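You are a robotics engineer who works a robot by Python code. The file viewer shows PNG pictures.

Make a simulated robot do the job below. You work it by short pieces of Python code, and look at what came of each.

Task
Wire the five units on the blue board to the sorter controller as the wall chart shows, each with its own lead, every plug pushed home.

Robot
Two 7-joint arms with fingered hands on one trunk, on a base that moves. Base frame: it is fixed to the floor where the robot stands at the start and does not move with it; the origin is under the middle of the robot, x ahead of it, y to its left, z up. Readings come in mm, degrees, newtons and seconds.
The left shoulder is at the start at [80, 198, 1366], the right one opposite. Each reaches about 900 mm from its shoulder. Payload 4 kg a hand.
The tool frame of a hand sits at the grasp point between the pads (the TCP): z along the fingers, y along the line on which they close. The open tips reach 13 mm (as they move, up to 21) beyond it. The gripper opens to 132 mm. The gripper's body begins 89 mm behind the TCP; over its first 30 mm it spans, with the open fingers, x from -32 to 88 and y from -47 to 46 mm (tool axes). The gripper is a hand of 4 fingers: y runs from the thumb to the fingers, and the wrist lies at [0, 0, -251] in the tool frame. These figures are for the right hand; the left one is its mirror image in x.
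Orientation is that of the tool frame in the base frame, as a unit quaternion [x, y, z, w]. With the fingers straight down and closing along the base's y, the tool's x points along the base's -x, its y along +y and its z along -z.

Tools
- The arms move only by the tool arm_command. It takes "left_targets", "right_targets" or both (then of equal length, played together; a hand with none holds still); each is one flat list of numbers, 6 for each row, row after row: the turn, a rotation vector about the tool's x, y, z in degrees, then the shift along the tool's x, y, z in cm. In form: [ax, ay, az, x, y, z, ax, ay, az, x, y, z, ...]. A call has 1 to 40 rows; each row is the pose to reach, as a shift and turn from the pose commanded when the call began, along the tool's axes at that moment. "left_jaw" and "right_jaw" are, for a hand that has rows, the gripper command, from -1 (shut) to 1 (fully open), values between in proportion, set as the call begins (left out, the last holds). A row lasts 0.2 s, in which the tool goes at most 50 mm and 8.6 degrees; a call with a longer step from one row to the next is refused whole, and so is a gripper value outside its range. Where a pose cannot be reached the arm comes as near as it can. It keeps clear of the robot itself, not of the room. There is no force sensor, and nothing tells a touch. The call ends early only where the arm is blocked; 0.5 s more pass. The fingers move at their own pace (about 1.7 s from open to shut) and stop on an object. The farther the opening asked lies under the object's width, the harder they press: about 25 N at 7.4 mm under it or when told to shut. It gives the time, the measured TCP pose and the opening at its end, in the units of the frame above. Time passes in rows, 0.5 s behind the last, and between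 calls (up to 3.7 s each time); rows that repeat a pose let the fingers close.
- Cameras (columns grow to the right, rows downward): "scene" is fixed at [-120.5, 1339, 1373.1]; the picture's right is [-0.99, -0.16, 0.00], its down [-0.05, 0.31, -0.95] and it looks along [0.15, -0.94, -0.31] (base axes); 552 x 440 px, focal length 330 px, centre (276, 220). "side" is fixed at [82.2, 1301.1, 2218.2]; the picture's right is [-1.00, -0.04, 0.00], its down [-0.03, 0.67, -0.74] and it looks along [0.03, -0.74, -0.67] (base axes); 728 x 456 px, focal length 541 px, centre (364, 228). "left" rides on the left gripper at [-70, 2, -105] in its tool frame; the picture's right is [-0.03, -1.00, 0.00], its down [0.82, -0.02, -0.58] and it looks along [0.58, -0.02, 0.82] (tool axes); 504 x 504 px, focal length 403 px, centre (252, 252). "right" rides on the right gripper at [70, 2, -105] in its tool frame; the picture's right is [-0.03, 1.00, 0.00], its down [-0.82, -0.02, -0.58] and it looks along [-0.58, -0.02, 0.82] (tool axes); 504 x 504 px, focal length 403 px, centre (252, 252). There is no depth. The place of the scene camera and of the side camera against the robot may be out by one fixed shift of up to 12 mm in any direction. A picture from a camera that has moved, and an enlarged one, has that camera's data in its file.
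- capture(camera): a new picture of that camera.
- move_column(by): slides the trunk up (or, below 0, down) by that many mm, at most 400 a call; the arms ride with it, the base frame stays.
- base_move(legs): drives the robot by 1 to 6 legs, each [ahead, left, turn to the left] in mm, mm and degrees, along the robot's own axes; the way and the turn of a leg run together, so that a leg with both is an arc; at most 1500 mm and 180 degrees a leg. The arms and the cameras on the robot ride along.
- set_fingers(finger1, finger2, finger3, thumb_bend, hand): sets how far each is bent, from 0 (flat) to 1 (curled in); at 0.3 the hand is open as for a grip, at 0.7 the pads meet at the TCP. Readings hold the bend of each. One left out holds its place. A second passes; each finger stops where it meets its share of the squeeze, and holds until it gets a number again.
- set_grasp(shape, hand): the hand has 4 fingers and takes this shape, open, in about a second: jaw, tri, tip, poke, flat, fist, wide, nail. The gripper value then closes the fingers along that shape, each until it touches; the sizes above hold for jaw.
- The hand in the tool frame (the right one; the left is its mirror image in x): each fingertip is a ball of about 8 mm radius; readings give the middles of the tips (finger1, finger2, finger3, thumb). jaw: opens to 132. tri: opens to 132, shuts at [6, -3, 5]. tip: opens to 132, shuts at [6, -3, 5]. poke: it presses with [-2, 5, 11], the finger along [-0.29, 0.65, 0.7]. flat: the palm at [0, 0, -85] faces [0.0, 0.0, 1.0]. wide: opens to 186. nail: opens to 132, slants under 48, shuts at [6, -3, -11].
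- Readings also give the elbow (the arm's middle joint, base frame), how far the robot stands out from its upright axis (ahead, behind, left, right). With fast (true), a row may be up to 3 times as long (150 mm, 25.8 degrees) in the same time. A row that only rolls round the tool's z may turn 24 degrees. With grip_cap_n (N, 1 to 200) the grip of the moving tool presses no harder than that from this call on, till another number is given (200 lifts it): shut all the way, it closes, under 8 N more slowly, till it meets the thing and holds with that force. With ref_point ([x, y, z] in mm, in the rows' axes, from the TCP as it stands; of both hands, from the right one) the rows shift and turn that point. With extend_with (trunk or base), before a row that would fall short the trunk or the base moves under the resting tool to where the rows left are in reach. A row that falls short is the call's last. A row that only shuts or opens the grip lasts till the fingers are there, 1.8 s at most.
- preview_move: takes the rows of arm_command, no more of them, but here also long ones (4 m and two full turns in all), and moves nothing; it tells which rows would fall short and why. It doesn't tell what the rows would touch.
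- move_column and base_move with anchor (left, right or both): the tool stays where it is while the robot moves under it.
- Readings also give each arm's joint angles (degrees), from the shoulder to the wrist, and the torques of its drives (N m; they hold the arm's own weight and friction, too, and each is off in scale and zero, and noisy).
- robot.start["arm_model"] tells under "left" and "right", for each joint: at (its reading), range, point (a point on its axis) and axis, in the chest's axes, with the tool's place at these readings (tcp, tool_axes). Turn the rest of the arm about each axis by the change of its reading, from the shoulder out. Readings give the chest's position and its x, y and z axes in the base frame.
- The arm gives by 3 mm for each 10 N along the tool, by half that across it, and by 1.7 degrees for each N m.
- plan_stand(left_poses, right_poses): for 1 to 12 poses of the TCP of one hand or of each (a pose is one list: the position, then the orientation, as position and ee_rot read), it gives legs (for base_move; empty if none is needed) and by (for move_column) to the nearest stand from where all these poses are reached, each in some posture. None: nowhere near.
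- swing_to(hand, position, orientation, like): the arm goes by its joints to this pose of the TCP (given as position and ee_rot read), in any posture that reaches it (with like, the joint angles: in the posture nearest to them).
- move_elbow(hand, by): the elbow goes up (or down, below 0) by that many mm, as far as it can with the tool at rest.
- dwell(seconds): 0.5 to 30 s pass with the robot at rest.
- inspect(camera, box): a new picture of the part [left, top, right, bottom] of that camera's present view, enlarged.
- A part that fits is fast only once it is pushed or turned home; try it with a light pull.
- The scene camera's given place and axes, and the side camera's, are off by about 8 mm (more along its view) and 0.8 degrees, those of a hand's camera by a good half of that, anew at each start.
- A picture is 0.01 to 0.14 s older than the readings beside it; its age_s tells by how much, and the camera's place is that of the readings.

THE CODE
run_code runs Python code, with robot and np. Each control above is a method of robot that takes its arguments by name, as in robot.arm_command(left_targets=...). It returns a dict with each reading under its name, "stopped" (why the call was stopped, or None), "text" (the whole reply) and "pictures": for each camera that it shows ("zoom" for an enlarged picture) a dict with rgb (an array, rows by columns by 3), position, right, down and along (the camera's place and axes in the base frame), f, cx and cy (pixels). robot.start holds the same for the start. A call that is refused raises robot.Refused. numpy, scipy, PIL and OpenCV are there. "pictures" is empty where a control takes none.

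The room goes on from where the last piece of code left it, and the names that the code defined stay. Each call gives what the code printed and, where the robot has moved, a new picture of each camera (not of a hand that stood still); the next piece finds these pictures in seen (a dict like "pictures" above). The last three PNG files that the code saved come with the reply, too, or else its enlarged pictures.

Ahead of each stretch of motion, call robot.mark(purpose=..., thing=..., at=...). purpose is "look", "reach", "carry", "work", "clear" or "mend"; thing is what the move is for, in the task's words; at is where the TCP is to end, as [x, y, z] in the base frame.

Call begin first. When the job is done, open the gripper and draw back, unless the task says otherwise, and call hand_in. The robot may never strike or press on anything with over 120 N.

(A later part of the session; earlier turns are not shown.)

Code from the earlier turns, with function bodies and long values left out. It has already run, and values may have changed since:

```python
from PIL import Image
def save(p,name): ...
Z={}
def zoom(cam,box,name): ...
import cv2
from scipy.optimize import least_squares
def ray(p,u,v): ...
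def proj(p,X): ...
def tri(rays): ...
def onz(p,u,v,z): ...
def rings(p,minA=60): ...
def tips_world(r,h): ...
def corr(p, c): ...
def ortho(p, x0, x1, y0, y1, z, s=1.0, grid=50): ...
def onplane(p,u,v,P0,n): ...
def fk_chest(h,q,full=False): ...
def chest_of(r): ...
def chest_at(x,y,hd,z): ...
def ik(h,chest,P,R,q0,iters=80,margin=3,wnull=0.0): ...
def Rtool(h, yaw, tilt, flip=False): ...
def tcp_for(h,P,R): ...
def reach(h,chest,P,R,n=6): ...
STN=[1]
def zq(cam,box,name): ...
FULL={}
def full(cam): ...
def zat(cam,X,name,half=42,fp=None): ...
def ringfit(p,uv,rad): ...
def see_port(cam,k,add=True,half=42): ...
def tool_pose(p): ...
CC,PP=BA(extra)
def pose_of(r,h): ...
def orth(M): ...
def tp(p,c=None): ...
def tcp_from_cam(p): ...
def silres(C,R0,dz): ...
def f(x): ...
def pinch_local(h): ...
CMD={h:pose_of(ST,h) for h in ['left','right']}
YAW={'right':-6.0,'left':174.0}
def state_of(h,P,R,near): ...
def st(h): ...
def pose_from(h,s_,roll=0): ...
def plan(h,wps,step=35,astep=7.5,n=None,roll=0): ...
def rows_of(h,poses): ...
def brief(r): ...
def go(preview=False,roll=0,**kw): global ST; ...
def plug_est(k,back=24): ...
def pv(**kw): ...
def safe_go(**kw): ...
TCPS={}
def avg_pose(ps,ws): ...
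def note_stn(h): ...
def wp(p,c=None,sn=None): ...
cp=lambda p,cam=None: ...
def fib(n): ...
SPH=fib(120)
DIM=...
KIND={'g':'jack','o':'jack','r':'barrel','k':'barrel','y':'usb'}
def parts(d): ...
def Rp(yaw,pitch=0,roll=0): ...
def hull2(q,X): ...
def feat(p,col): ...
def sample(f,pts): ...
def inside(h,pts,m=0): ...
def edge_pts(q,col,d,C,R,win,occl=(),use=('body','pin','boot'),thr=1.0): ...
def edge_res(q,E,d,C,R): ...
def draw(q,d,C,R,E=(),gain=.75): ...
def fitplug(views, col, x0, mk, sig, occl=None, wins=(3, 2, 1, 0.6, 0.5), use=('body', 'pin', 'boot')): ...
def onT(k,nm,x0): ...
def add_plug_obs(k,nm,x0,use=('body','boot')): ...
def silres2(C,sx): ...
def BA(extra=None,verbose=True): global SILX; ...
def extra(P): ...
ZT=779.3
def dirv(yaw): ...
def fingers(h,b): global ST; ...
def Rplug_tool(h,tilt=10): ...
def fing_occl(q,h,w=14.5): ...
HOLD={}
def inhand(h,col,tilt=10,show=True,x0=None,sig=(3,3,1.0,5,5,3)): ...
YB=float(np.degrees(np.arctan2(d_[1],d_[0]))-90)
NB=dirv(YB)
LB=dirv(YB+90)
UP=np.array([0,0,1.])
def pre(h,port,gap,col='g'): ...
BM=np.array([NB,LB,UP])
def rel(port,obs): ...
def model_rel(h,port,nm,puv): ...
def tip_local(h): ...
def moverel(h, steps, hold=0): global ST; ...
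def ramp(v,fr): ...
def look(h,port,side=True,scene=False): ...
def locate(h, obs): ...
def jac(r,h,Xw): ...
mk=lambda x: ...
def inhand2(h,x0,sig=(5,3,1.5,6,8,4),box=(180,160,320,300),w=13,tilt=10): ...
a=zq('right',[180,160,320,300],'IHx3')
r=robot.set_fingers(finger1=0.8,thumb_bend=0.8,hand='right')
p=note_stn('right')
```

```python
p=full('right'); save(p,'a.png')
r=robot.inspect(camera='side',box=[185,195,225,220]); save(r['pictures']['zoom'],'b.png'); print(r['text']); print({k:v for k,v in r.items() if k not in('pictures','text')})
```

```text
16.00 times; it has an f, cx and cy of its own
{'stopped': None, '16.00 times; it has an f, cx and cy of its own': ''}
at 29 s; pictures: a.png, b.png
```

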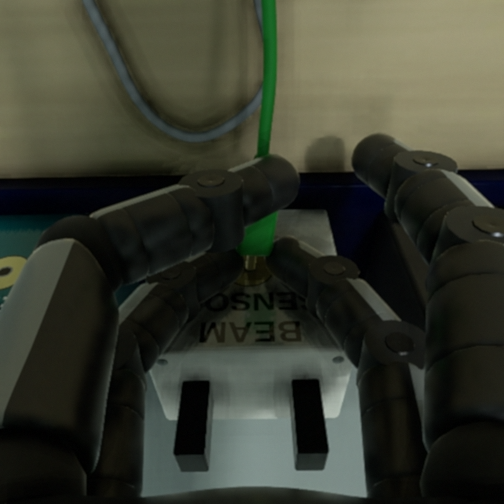

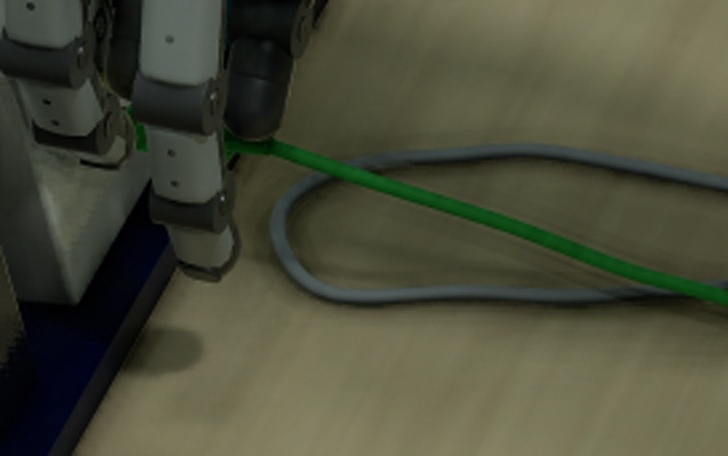

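```python
r=robot.set_fingers(finger1=0.03,thumb_bend=0.0,hand='right'); ST=r; STN[0]+=1
print(r['clock'],r['right_bend'],r['right_fingertips'],r['right_joint torques'],r['right_gripper_width'])
p=note_stn('right'); a=zq('right',[170,140,330,300],'x'); save(a,'a.png')
```

```text
30.2 [0.18, 0.69, 0.71, 0.37] [[17.8, 87.1, -0.3], [-17.8, 7.4, 7.1], [-17.8, -4.4, 4.9], [19.0, -71.9, 2.1]] [0.57, 15.27, 13.5, 5.37, -0.08, -0.11, 0.02] 143.9
at 30 s; pictures: scene, right, side, a.png
```

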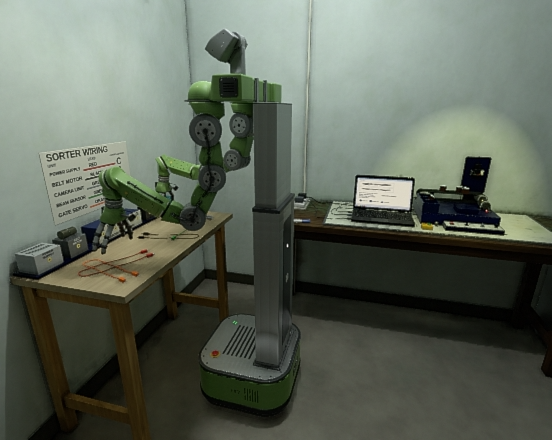

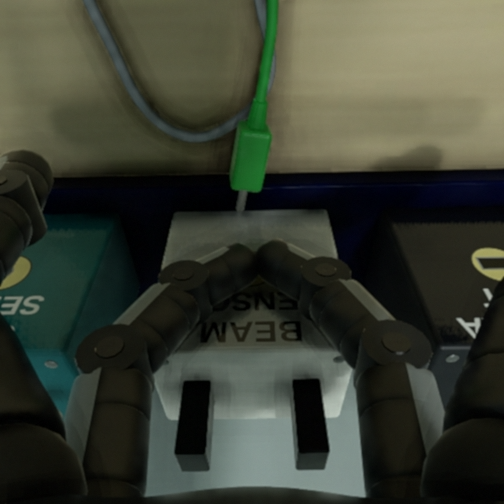

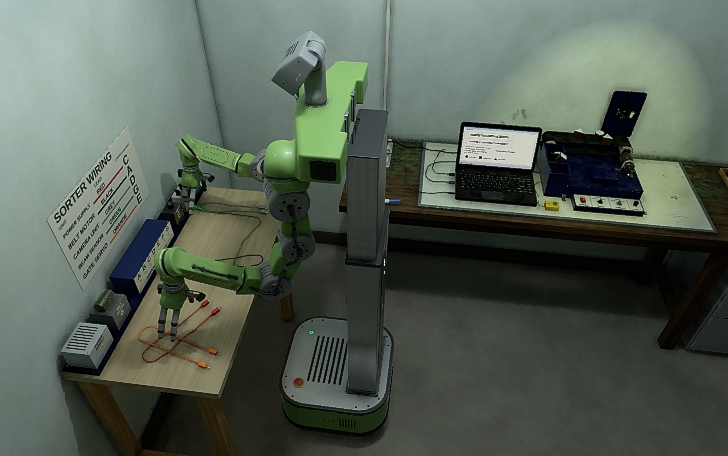

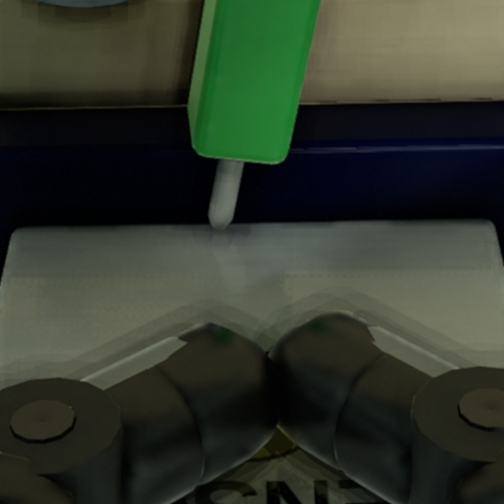

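```python
import os,glob
print(os.getcwd()); fs=sorted(glob.glob('*right*')); print(fs)
```

```text
/workdir/runs/start0
['right.png']
at 30 s; pictures: none, as the robot has not moved
```

```python
a=zq('right',[185,85,315,215],'gf'); q=wp(a); full('side'); b=zat('side',PP['beam']-30*NB-[0,0,38],'gfs',14); save(b,'b.png')
c0=onz(q,250,285,792); print(c0)
d=DIM['jack']
mk=lambda x:(d,x[:3],Rp(x[3],x[4],x[5]))
x,ims=fitplug([q],'g',[*c0,YB-8,18,0],mk,np.array([10,10,4,10,10,6.]),wins=(5,4,3,2,1,.6),use=('body','boot'))
Image.fromarray(ims[0]).save('a.png'); GF=x; print(BM@(x[:3]-PP['beam']))
Image.fromarray(draw(wp(b),d,x[:3],Rp(*x[3:]))).save('b.png')
```

```text
[ 803.99 -360.9   792.  ]
n 114 med err 0.12 x [ 802.96 -359.97  792.88  -15.77    9.72    2.35] sd [0.51 0.13 0.8  0.46 7.05 0.76]
[-27.12   2.43 -36.45]
at 30 s; pictures: a.png, b.png
```

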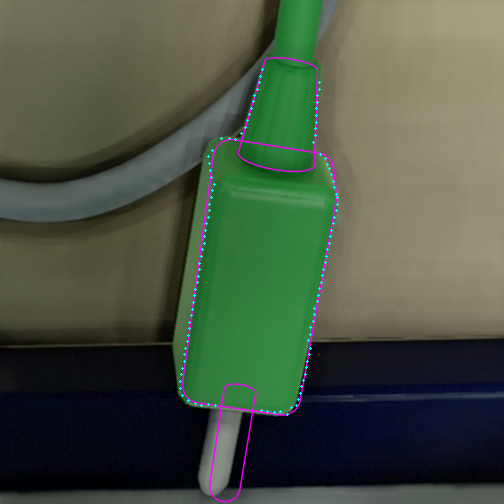

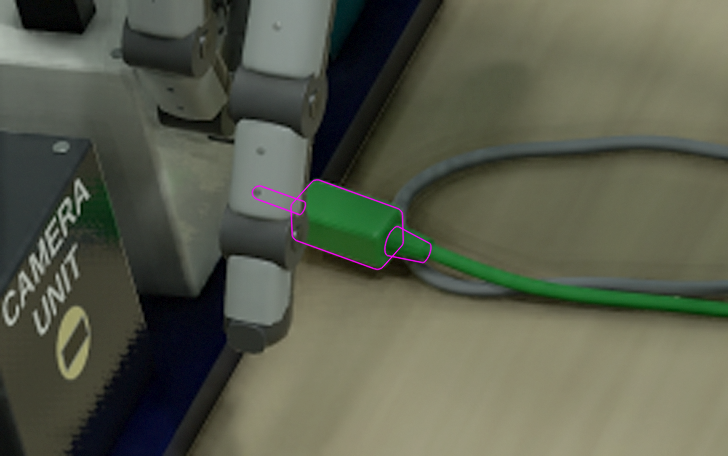

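```python
def go(preview=False,roll=0,jaw=None,cap=None,**kw):
    global ST
    pl={h:plan(h,roll=roll,**(w if isinstance(w,dict) else dict(wps=w))) for h,w in kw.items()}
    N=max(len(p[0]) for p in pl.values())
    for h,w in kw.items():
        if len(pl[h][0])<N:
            w2=dict(w) if isinstance(w,dict) else dict(wps=w); w2['n']=N; pl[h]=plan(h,roll=roll,**w2)
    args={h+'_targets':rows_of(h,pl[h][0]) for h in pl}
    if preview:
        r=robot.preview_move(**args); print(N,'rows:',r['text']); return r
    for h,v in (jaw or {}).items(): args[h+'_jaw']=v
    if cap: args['grip_cap_n']=cap
    r=robot.arm_command(**args); ST=r; STN[0]+=1
    for h in pl:
        YAW[h]=pl[h][1][3]; CMD[h]=pl[h][0][-1]
    if r['stopped']:
        print('STOPPED',r['stopped'])
        for h in pl: CMD[h]=pose_of(r,h)
    print(N,'rows t',r['clock'],'stopped',r['stopped'])
    for h in pl: print(h,'meas',state_of(h,*pose_of(r,h),YAW[h]),'cmd',st(h),'q',r[h+'_joint angles'],'tq',r[h+'_joint torques'],'\n  w',r[h+'_gripper_width'],r[h+'_shape'],r[h+'_fingertips'])
    return r
print(st('right'))
robot.mark(purpose='mend',thing='green lead plug that slipped out',at=[783,-355,795])
s0=st('right')
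W=[[s0[0]-14,s0[1]+1.5,s0[2]-3,-9,7],[799.5,-359.3,818,-16,6]]
r=safe_go(right=dict(wps=W,step=6),jaw={'right':-1+2*28/186})
note_stn('right')
```

```text
[ 822.34 -362.12  835.27   -5.64    7.2 ]
8 rows t 32.3 stopped None
right meas [ 797.79 -358.48  818.93  -15.9     6.05] cmd [ 799.5 -359.3  818.   -16.     6. ] q [8.1, 11.9, 38.1, 50.1, 141.6, 114.9, 53.7] tq [0.71, 14.51, 13.52, 5.34, -0.09, -0.04, 0.01] 
  w 31.1 wide [[17.5, 29.8, 4.3], [-17.8, 21.9, 4.7], [-18.0, -22.0, 5.1], [18.9, -22.6, 4.7]]
at 32 s; pictures: scene, right, side
```

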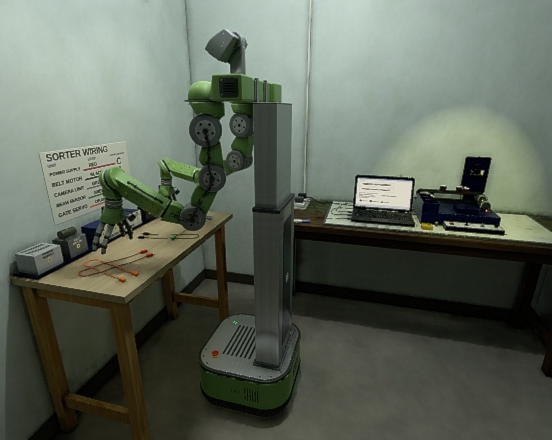

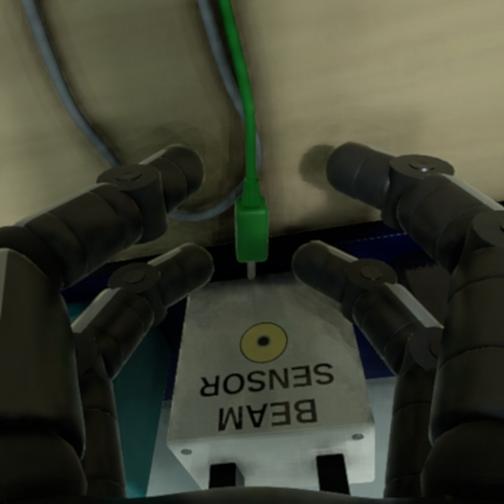

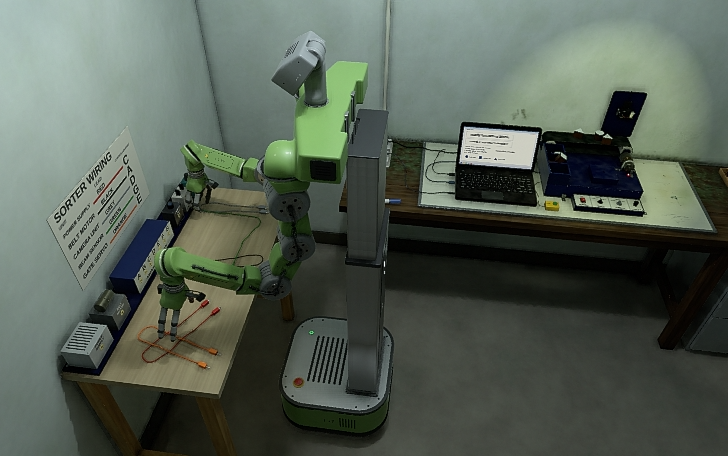

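```python
a2=zq('right',[197,170,307,290],'gf2')
def feat(p,col):
    lab=cv2.cvtColor(p['rgb'],cv2.COLOR_RGB2LAB).astype(np.float32); rgb=p['rgb'].astype(np.float32)+8; sm=rgb.sum(2)
    if col=='g': f=np.minimum((rgb[...,1]-rgb[...,0])/sm*400,45)*2
    elif col in 'ro': f=np.minimum((rgb[...,0]-rgb[...,1])/sm*400,60)*2
    elif col=='y' or col=='pin': f=(rgb[...,2]-rgb[...,0])/sm*800
    else: f=-lab[...,0]
    return cv2.GaussianBlur(f,(0,0),1.2)
mk=lambda x:(d,x[:3],Rp(x[3],x[4],x[5]))
for nm in ['gf','gf2']:
    x,ims=fitplug([wp(Z[nm])],'g',[803,-360.5,792,-16,12,-5],mk,np.array([10,10,3,10,10,10.]),wins=(3,2,1,.6),use=('body','boot'))
    Image.fromarray(ims[0]).save(nm+'.png')
```

```text
n 114 med err 0.05 x [ 800.53 -360.39  797.08  -17.84    7.38   -5.74] sd [0.36 0.07 0.59 0.26 2.3  0.79]
n 106 med err 0.06 x [ 799.55 -359.89  795.91  -17.58    8.07   -5.85] sd [0.59 0.18 0.78 0.25 2.2  0.69]
at 32 s; pictures: gf.png, gf2.png
```

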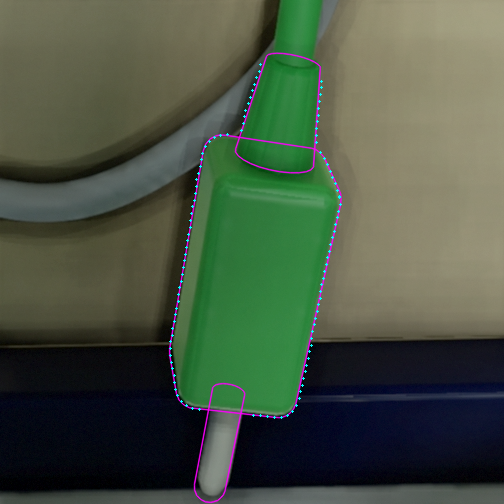

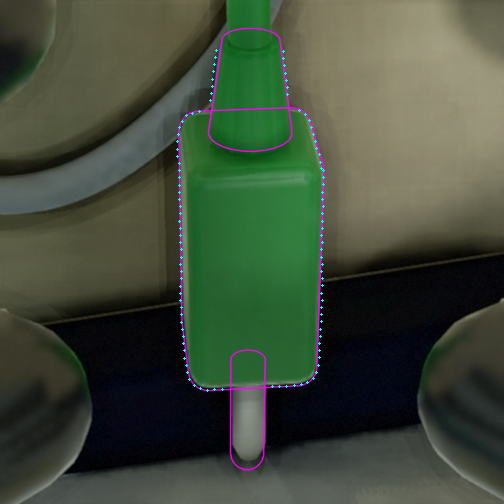

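```python
def feat(p,col):
    lab=cv2.cvtColor(p['rgb'],cv2.COLOR_RGB2LAB).astype(np.float32); rgb=p['rgb'].astype(np.float32)+8; sm=rgb.sum(2)
    if col=='g': f=(rgb[...,1]-rgb[...,0])/sm*400
    elif col in 'ro': f=(rgb[...,0]-rgb[...,1])/sm*400
    elif col=='y' or col=='pin': f=(rgb[...,2]-rgb[...,0])/sm*800
    else: f=-lab[...,0]
    return cv2.GaussianBlur(f,(0,0),1.2)
def topview(name='top.png',x0=470,x1=900,y0=-520,y1=440,s=1.2):
    p=zq('side',[50,170,300,420],'sdAll'); Image.fromarray(ortho(wp(p),x0,x1,y0,y1,ZT+2,s)).save(name)
p=zq('side',[170,170,290,290],'sdT'); Image.fromarray(ortho(wp(p),480,860,-500,60,ZT+2,1.6)).save('a.png')
Image.fromarray(ortho(wp(FULL['right']),680,860,-460,-280,ZT+2,3,20)).save('b.png')
```

```text
at 32 s; pictures: a.png, b.png
```

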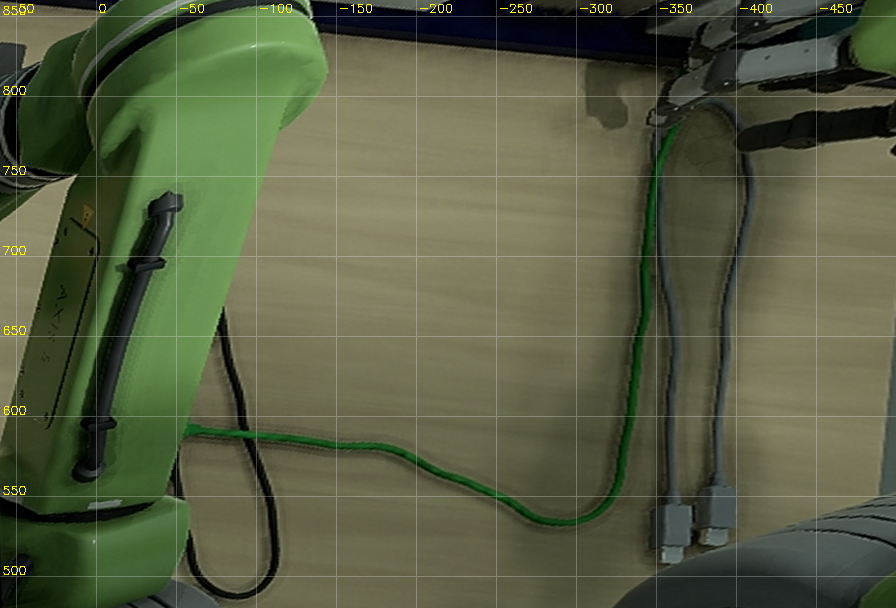

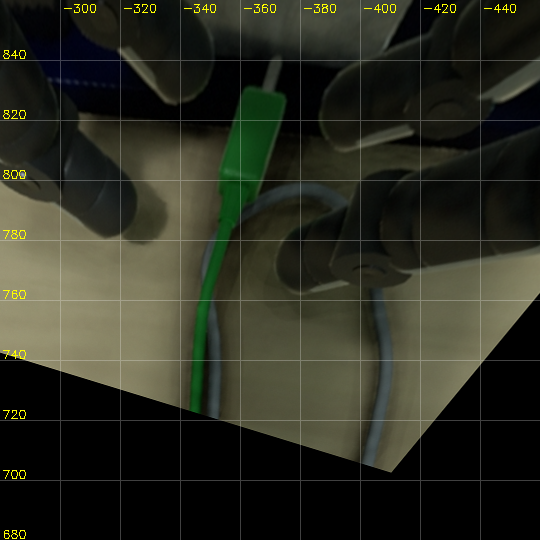

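```python
r=safe_go(right=dict(wps=[[798.3,-359.2,794.3,-17.5,1]],step=8))
note_stn('right'); a=zq('right',[190,190,316,316],'x'); save(a,'a.png'); full('side'); save(zat('side',[798,-359,793],'x2',14),'b.png')
```

```text
3 rows t 33.3 stopped None
right meas [ 797.15 -358.25  795.2   -17.49    0.94] cmd [ 798.3 -359.2  794.3  -17.5    1. ] q [8.1, 18.7, 32.7, 43.2, 142.0, 114.3, 55.7] tq [0.23, 15.2, 13.5, 5.43, -0.18, -0.03, 0.09] 
  w 26.8 wide [[18.2, 21.8, 5.0], [-17.8, 21.9, 4.7], [-17.9, -20.7, 4.7], [18.3, -21.7, 5.6]]
at 33 s; pictures: scene, right, side, a.png, b.png
```

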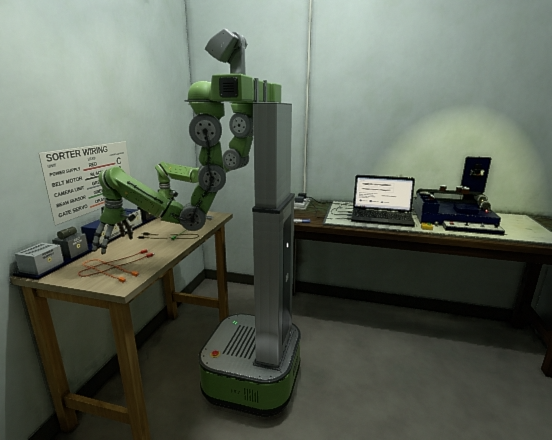

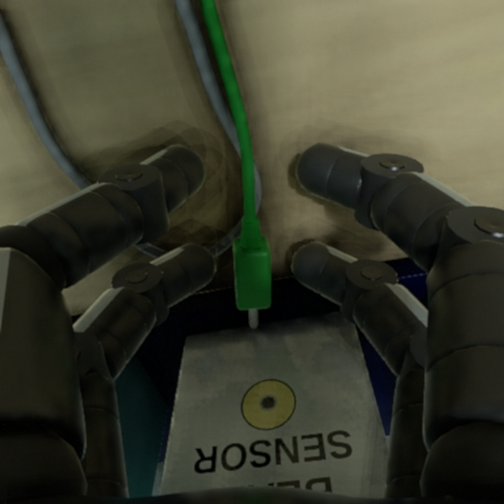

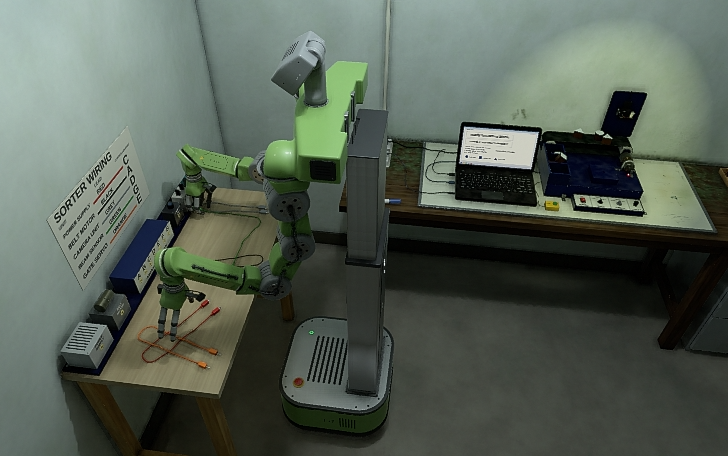

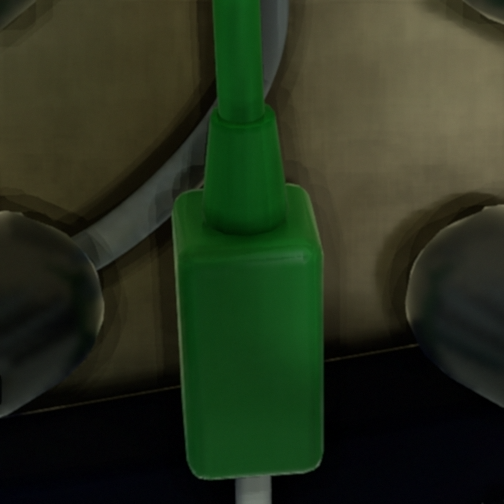

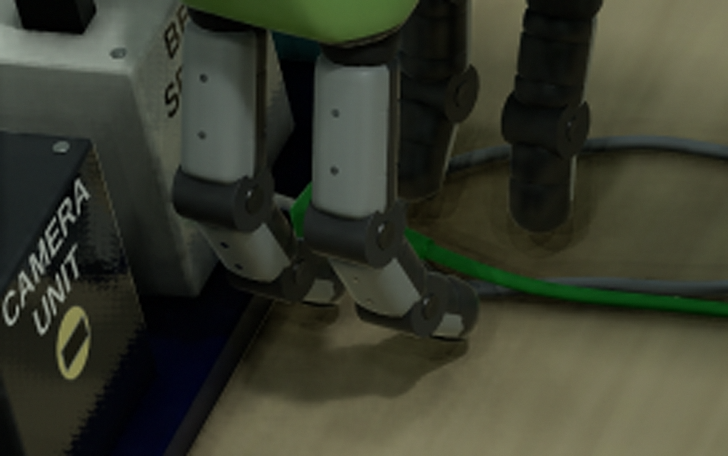

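```python
def jaw(h,v,cap=None,n=1,dz=0):
    global ST
    P0,R0=CMD[h]; poses=[(P0+UP*dz*(i+1)/n,R0) for i in range(n)]
    args={h+'_targets':rows_of(h,poses),h+'_jaw':v}
    if cap: args['grip_cap_n']=cap
    r=robot.arm_command(**args); ST=r; STN[0]+=1; CMD[h]=poses[-1]
    print('t',r['clock'],state_of(h,*pose_of(r,h),YAW[h]),'w',r[h+'_gripper_width'],r[h+'_bend'],r[h+'_fingertips'],'tq',r[h+'_joint torques']); return r
r=jaw('right',-1)
p=note_stn('right'); save(p,'a.png')
```

```text
t 35.0 [ 797.27 -358.17  795.78  -17.5     1.2 ] w 2.8 [0.71, 0.67, 0.69, 0.71] [[18.4, 6.2, 3.8], [-18.4, 13.0, 3.6], [-18.6, -11.9, 5.3], [17.5, -3.7, 4.1]] tq [0.65, 15.51, 13.22, 5.08, -0.07, -0.05, 0.06]
at 35 s; pictures: scene, right, side, a.png
```

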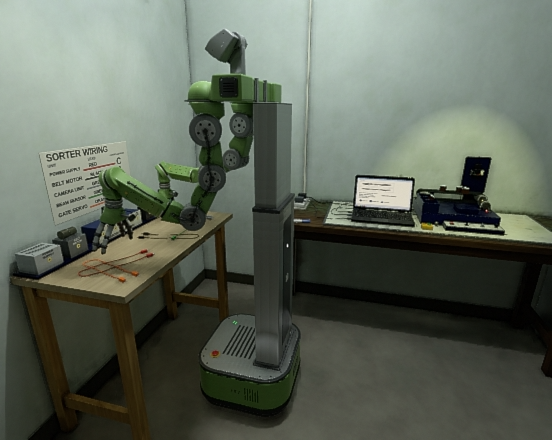

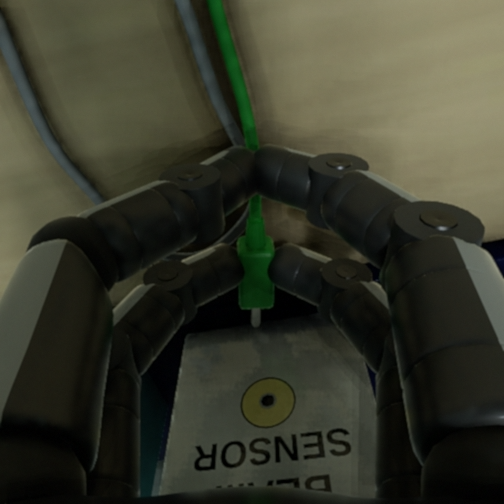

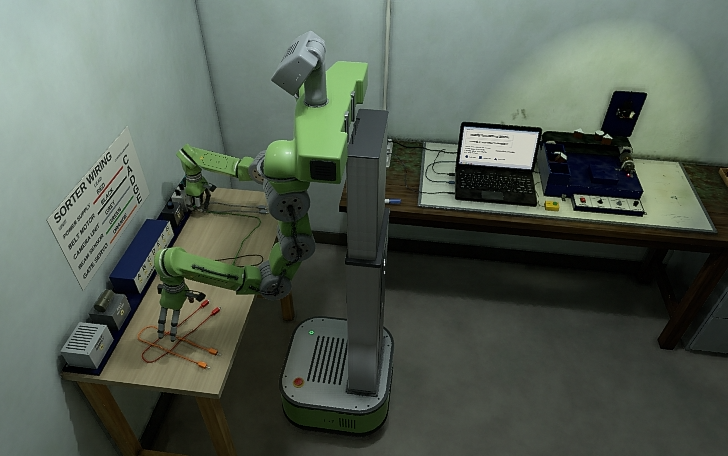

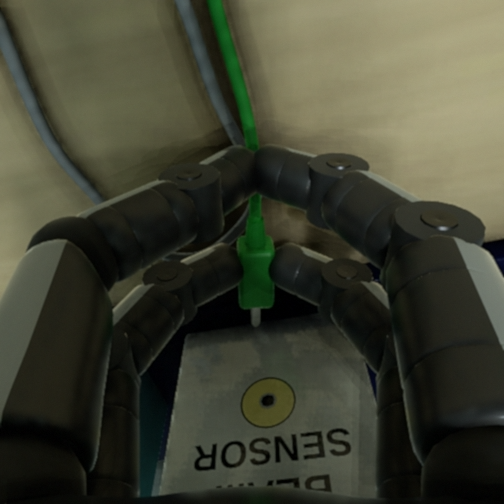

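```python
def pinch_local(h): return np.array([-18. if h=='right' else 18.,0,5.7])
def fing_occl(q,h,w=12.5):
    sx=-18 if h=='right' else 18; out=[]
    for sg in(1,-1):
        out.append(hull2(q,np.vstack([SPH*8.2+[sx,sg*w,4.7],SPH*9+[sx,sg*(w+17),-13]])))
        out.append(hull2(q,np.vstack([SPH*8.6+[-sx,sg*5,4.5],SPH*11+[-sx,sg*22,-13]])))
    return out
def inhand2(h,x0,sig=(5,3,2,6,8,4),box=(195,205,315,335),w=12.5,tilt=0,wins=(4,3,2,1,.6)):
    a=zq(h,list(box),f'IH{STN[0]}'); q=tp(a); col=HOLD[h]['col']; d=HOLD[h]['d']; R0=Rplug_tool(h,tilt); P0=pinch_local(h)
    mk=lambda x:(d,P0+R0@x[:3],R0@Rp(x[3],x[4],x[5]))
    x,ims=fitplug([q],col,x0,mk,np.array(sig,float),occl=[fing_occl(q,h,w)],wins=wins,use=('body','boot'))
    Image.fromarray(ims[0]).save('ih.png'); _,C,Rr=mk(x); HOLD[h].update(x=x,C=C,R=Rr); return x
x=inhand2('right',[6,0.7,-1,0,12,0])
save(Z[f'IH{STN[0]}'],'a.png')
```

```text
n 63 med err 0.08 x [ 3.25  0.7   0.72 -1.43 -2.38 -3.1 ] sd [1.08 0.06 1.44 0.28 3.18 1.14]
at 35 s; pictures: ih.png, a.png
```

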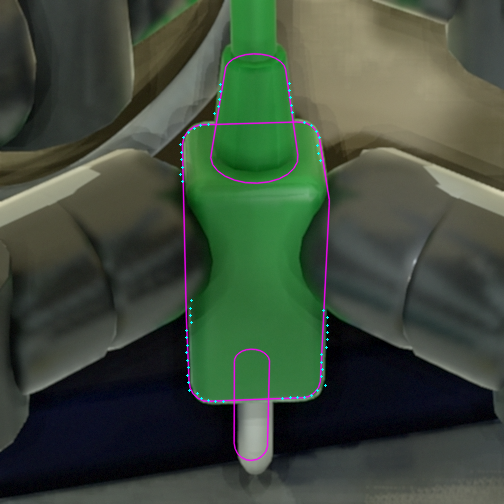

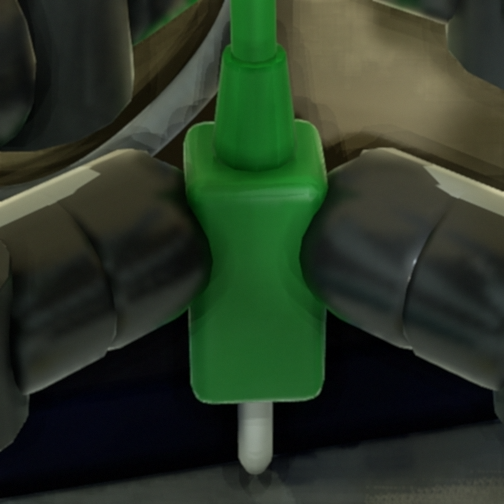

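```python
s0=st('right')
robot.mark(purpose='mend',thing='green lead plug: lay it flat to grip anew',at=[752,-298,794])
W=[[s0[0]-5,s0[1]+3,s0[2]+9,-16,1],[778,-318,802,-9,0],[770,-300,793.5,-6,0]]
r=safe_go(right=dict(wps=W,step=14))
r=jaw('right',-1+2*26/186)
p=note_stn('right'); a=zq('right',[190,190,316,330],'x'); save(a,'a.png')
```

```text
8 rows t 37.2 stopped None
right meas [ 768.39 -299.26  793.37   -5.84   -0.1 ] cmd [ 770.  -300.   793.5   -6.     0. ] q [2.6, 8.2, 39.9, 49.2, 138.8, 120.1, 46.3] tq [0.71, 13.39, 12.94, 5.43, -0.03, -0.03, 0.1] 
  w 2.1 wide [[18.4, 6.2, 3.8], [-17.6, 11.8, 3.4], [-18.0, -9.3, 4.2], [18.1, -2.7, 4.9]]
t 38.4 [ 768.49 -299.46  793.57   -5.84   -0.1 ] w 27.3 [0.62, 0.62, 0.62, 0.61] [[17.7, 20.4, 5.0], [-17.9, 21.0, 4.9], [-17.9, -20.9, 5.3], [18.4, -21.4, 5.0]] tq [0.44, 13.39, 13.18, 4.87, -0.09, 0.0, 0.06]
at 38 s; pictures: scene, right, side, a.png
```

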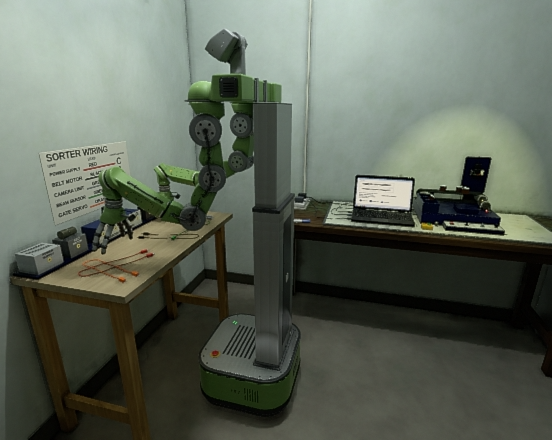

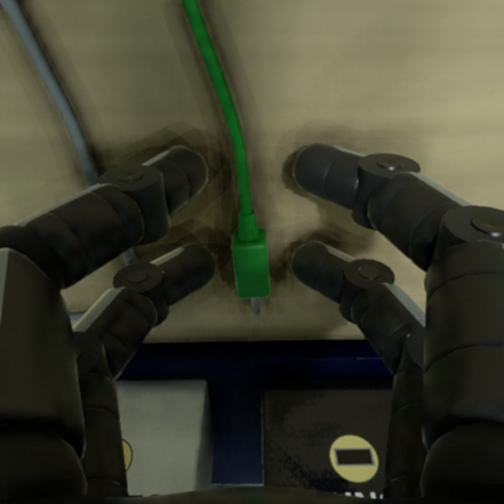

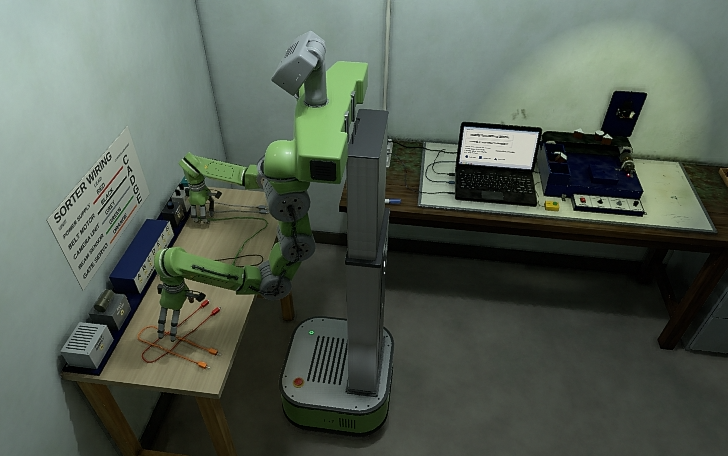

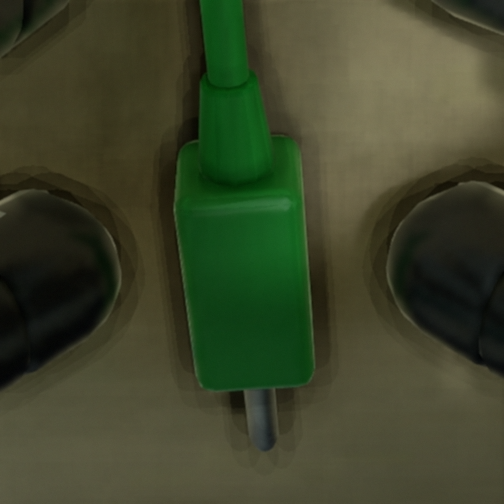

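```python
def table_fit(h,col,c0,yaw0,half=60,name='tf',occl=None,roll=0,sig=(15,15,15,3)):
    a=zat(h,[c0[0],c0[1],ZT+6],name,half); q=wp(a); d=DIM[KIND[col]]; zc=ZT+d['H']/2
    mk=lambda x:(d,np.array([x[0],x[1],zc]),Rp(x[2],0,x[3]))
    x,ims=fitplug([q],col,[c0[0],c0[1],yaw0,roll],mk,np.array(sig,float),occl=occl,wins=(6,4,3,2,1,.6),use=('body','boot'))
    Image.fromarray(ims[0]).save(name+'.png'); return x
x=table_fit('right','g',[776,-300],-3)
# correction between reading and commanded pose
def grasp_target(h,x,back,z,tilt=0):
    P,R=TCPS[h,STN[0]]; off=(CMD[h][0]+CMD[h][1]@pinch_local(h))-(P+R@pinch_local(h)); off[2]=0
    g=np.array([x[0],x[1],z])-back*dirv(x[2])+off
    print('target',g,'cmd-meas',off); return [*g,x[2],tilt]
g=grasp_target('right',x,4.5,787.0)
r=safe_go(right=dict(wps=[g],step=4))
r=jaw('right',-1)
p=note_stn('right'); x=inhand2('right',[4.5,0,-1.3,0,0,0],sig=(4,3,.7,6,3,4)); save(Z[f'IH{STN[0]}'],'a.png')
```

```text
n 102 med err 0.09 x [ 773.32 -300.65   -2.94   -1.42] sd [0.09 0.05 0.25 0.93]
target [ 770.6  -300.99  787.  ] cmd-meas [ 1.77 -0.57  0.  ]
2 rows t 39.5 stopped None
right meas [ 769.22 -300.01  789.45   -2.86    0.46] cmd [ 770.6  -300.99  787.     -2.94    0.  ] q [2.9, 8.1, 39.3, 49.2, 140.0, 118.4, 44.0] tq [1.58, 10.88, 11.2, 4.44, -0.1, 0.05, 0.03] 
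  w 27.4 wide [[17.7, 20.4, 5.0], [-17.9, 21.0, 4.9], [-17.9, -20.9, 5.3], [18.4, -21.4, 5.0]]
t 41.2 [ 770.   -299.54  789.77   -2.98    0.23] w 0.0 [0.69, 0.67, 0.66, 0.7] [[18.5, 9.0, 7.4], [-18.7, 14.1, 5.2], [-17.9, -13.2, 5.2], [17.4, -6.2, 7.1]] tq [1.11, 11.2, 9.53, 3.47, -0.36, -0.37, -0.01]
n 65 med err 0.1 x [ 4.94 -0.22 -1.49 -2.5   2.55  1.28] sd [0.46 0.08 0.6  0.37 2.37 0.92]
at 42 s; pictures: scene, right, side, tf.png, ih.png, a.png
```

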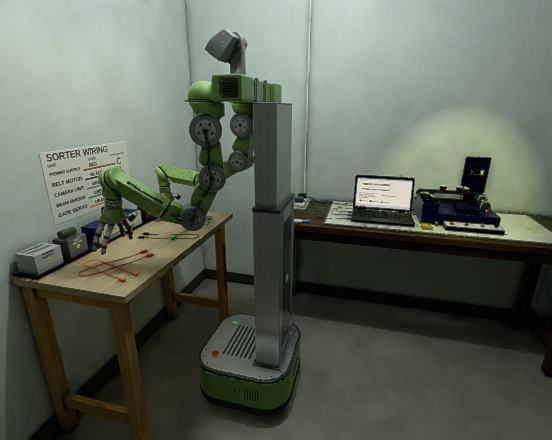

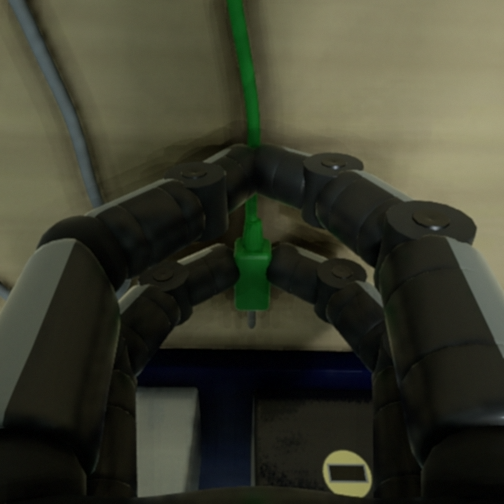

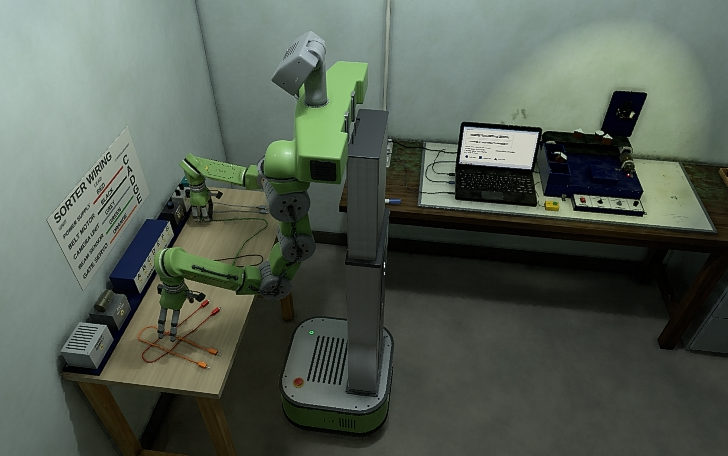

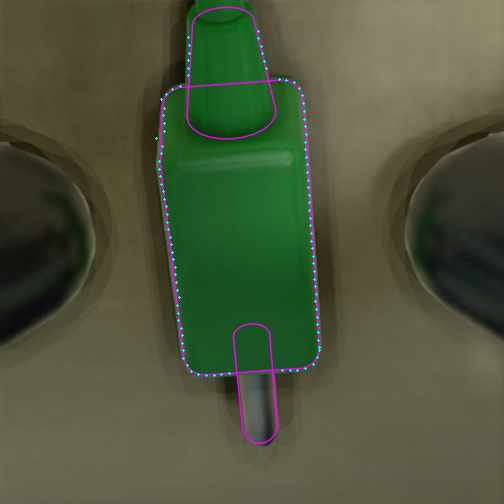

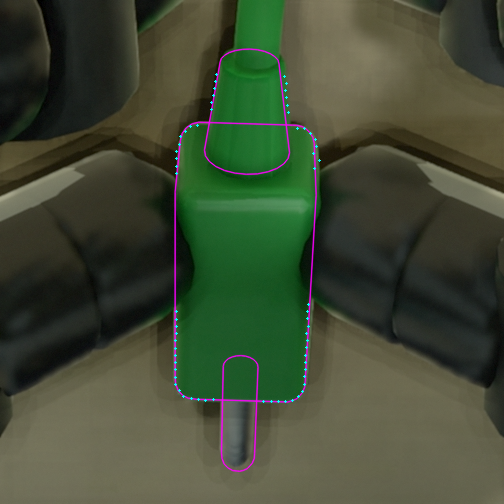

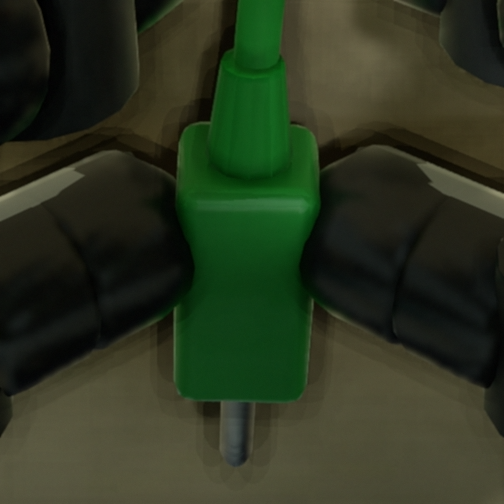

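```python
print(ST['right_joint torques'])
def pre(h,port,gap,zoff=None):
    d=HOLD[h]['d']; x=HOLD[h]['x']
    return PP[port]-NB*(gap+d['L']/2+d['pl']+x[0])-LB*x[1]-UP*(x[2] if zoff is None else zoff)
s0=st('right'); tg=pre('right','beam',16,-3)-1.0*LB
W=[[s0[0],s0[1]-4,s0[2]+22,-3,0],[*tg,YB+2,0]]
robot.mark(purpose='carry',thing='green lead plug to the beam sensor',at=[round(x) for x in pose_from('right',W[-1])[0]])
r=safe_go(right=dict(wps=W,step=16))
note_stn('right'); x=inhand2('right',[4.9,0,-2.5,-2,0,0],sig=(4,3,1,6,5,4)); look('right','beam')
```

```text
[1.11, 11.2, 9.53, 3.47, -0.36, -0.37, -0.01]
8 rows t 44.4 stopped None
right meas [ 782.88 -359.45  832.84   -3.32    0.12] cmd [ 782.57 -361.18  832.33   -3.64    0.  ] q [9.4, 13.5, 42.1, 44.7, 136.4, 124.5, 34.4] tq [0.61, 14.6, 13.92, 5.58, -0.1, 0.0, 0.04] 
  w 0.0 wide [[17.8, 5.2, 4.8], [-18.6, 10.3, 3.8], [-18.3, -11.7, 4.4], [18.1, -3.3, 5.4]]
n 73 med err 0.06 x [ 6.48 -0.44 -2.64 -1.5  15.28  0.63] sd [0.4  0.06 0.47 0.26 5.37 0.9 ]
at 47 s; pictures: scene, right, side, ih.png, a.png, b.png
```

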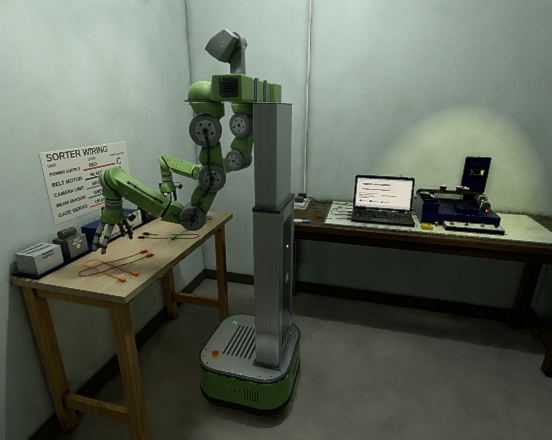

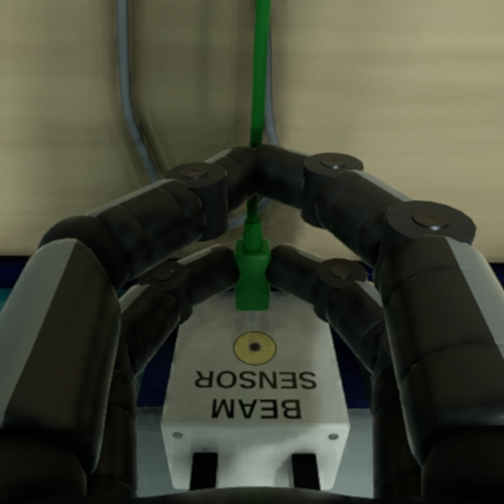

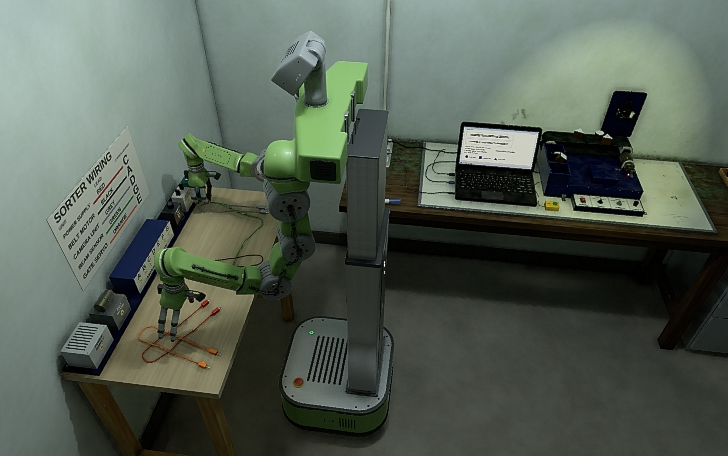

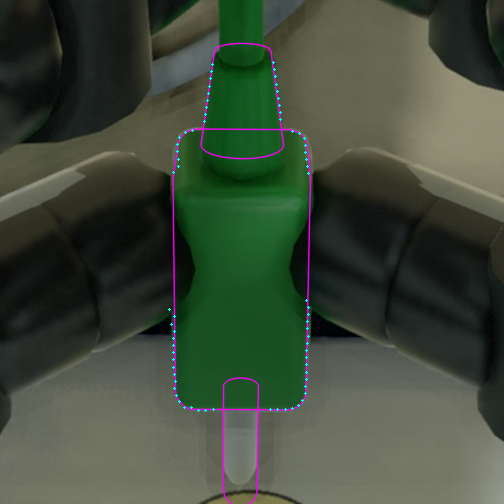

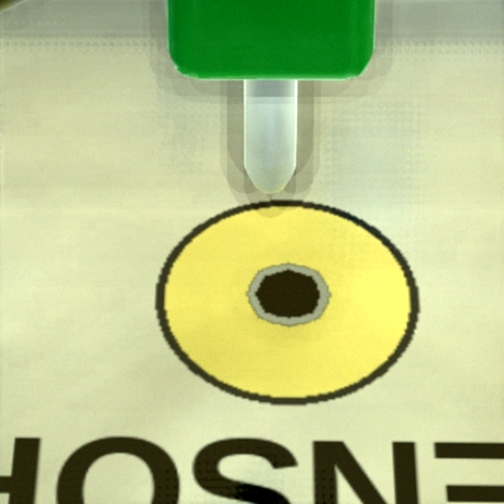

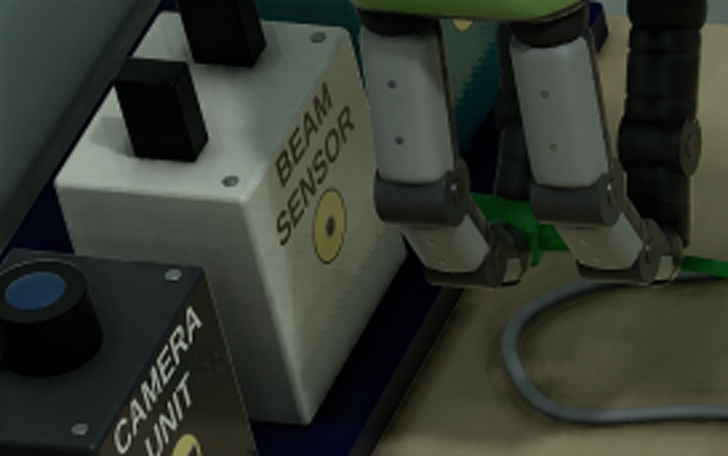

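```python
def fitplug(views,col,x0,mk,sig,occl=None,wins=(3,2,1,.6,.5),use=('body','pin','boot'),xres=None):
    x=np.array(x0,float); x0=np.array(x0,float)
    for q in views: q['_c']={}
    for win in wins:
        d,C,R=mk(x); Es=[edge_pts(q,col,d,C,R,win,(occl[i] if occl else ()),use) for i,q in enumerate(views)]
        def f(x):
            d,C,R=mk(x); e=np.concatenate([edge_res(q,E,d,C,R) for q,E in zip(views,Es)])/0.25; k=max(1,win*1.5)
            e=np.sign(e)*k*np.sqrt(np.log1p((e/k)**2))
            return np.r_[e,(xres(d,C,R) if xres else []),(x-x0)/sig]
        s_=least_squares(f,x); x=s_.x
    n=sum(len(E) for E in Es); r=f(x); d,C,R=mk(x)
    print('n',n,'med err',np.median(abs(r[:n]*.25)).round(2),'x',x,'sd',np.sqrt(np.diag(np.linalg.pinv(s_.jac.T@s_.jac))),'xres',r[n:-len(x)])
    return x,[draw(q,d,C,R,E) for q,E in zip(views,Es)]
def tipres(q,uv,sg=0.06):
    def f(d,C,R):
        pin=parts(d)['pin']@R.T+C; U=proj(q,pin); T=C+R@[d['L']/2+d['pl']-d.get('pr',0),0,0]
        sc=q['f']/((T-q['position'])@q['along']); c_=proj(q,T)
        return np.array([(U[:,1].max()-uv[1])/sc/sg,(c_[0]-uv[0])/sc/sg])
    return f
def inhand3(h,x0,tip=None,sig=(4,3,1.0,6,8,4),box=(195,205,315,335),w=11.5,wins=(3,2,1,.6),pic=None):
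    a=Z[pic] if pic else zq(h,list(box),f'IH{STN[0]}'); q=tp(a); col=HOLD[h]['col']; d=HOLD[h]['d']; R0=Rplug_tool(h,0); P0=pinch_local(h)
    mk=lambda x:(d,P0+R0@x[:3],R0@Rp(x[3],x[4],x[5]))
    xr=tipres(tp(Z[tip[0]]),tip[1]) if tip else None
    x,ims=fitplug([q],col,x0,mk,np.array(sig,float),occl=[fing_occl(q,h,w)],wins=wins,use=('body','boot'),xres=xr)
    Image.fromarray(ims[0]).save('ih.png'); _,C,Rr=mk(x); HOLD[h].update(x=x,C=C,R=Rr); return x
x=inhand3('right',[6,-.4,-2.5,-1.5,4,0],tip=('w2',(271,194)),pic=f'IH{STN[0]}')
model_rel('right','beam','w2',(289,294))
Image.fromarray(np.clip(Z['d5']['rgb'][150:300,280:560].astype(float)*1.5,0,255).astype(np.uint8)).resize((1120,600),Image.BICUBIC).save('b.png')
```

```text
n 63 med err 0.06 x [ 5.83 -0.42 -1.49 -1.43  5.58  0.79] sd [0.37 0.04 0.46 0.12 0.46 0.74] xres [ 0.1  -0.59]
model tip rel port [-17.05  -1.68   3.91] yaw 0.9 pitch 5.7 roll 0.7 off [-0.06 -2.58 -0.16]
at 47 s; pictures: ih.png, b.png
```

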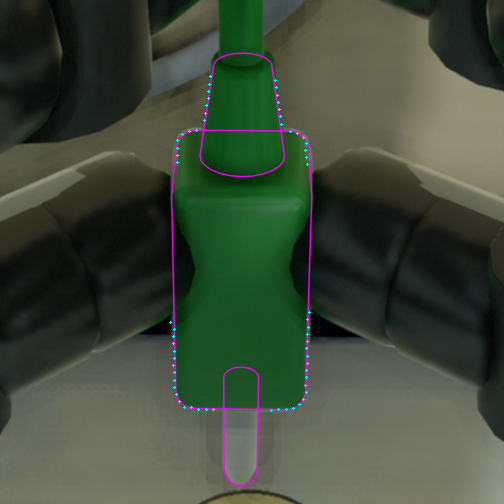

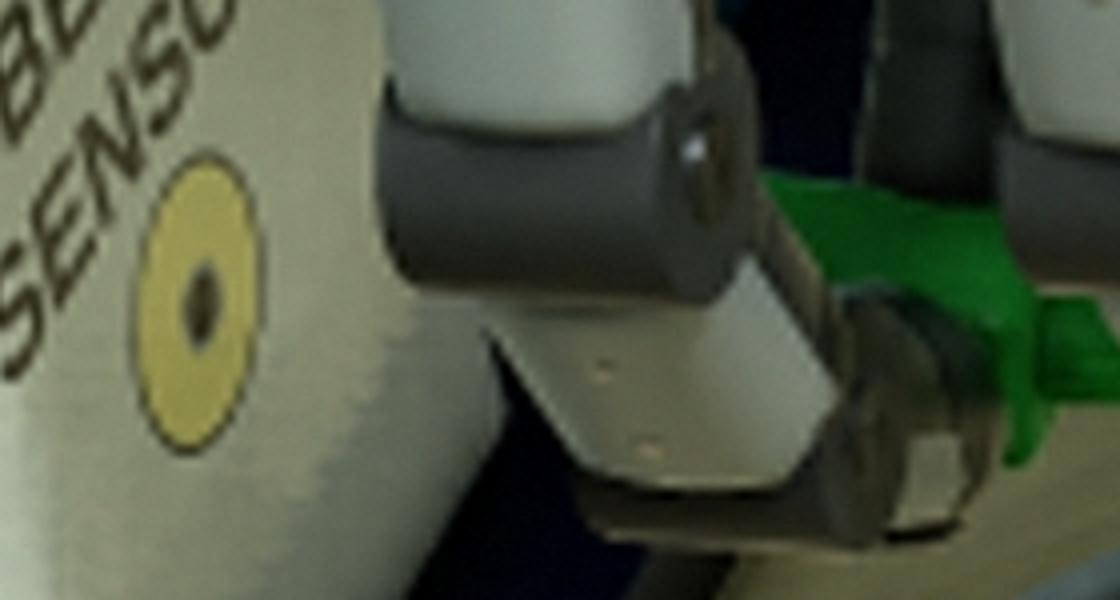

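```python
def port_off(port,nm,puv):
    q=wp(Z[nm]); o,d=ray(q,*puv); X=PP[port]; return (X-o)-((X-o)@d)*d
def side_overlay(h,port,hn,hpuv,sn,spuv,crop,name='b.png',slides=(0,)):
    P,R=TCPS[h,Z[hn]['stn']]; H=HOLD[h]; C=P+R@H['C']+port_off(port,hn,hpuv); Rr=R@H['R']
    q=wp(Z[sn]); q['position']=q['position']+port_off(port,sn,spuv)
    vd=C-wp(Z[hn])['position']; vd/=np.linalg.norm(vd)
    x0,y0,x1,y1=crop; k=4
    q2=dict(q); q2['rgb']=cv2.resize(q['rgb'][y0:y1,x0:x1],None,fx=k,fy=k,interpolation=cv2.INTER_CUBIC); q2.update(f=q['f']*k,cx=(q['cx']-x0)*k,cy=(q['cy']-y0)*k)
    Image.fromarray(np.vstack([draw(q2,H['d'],C+vd*s_,Rr,gain=.6) for s_ in slides])).save(name)
side_overlay('right','beam','w2',(289,294),'d5',(330.5,227),(390,170,620,290),slides=(0,2))
```

```text
at 47 s; pictures: b.png
```

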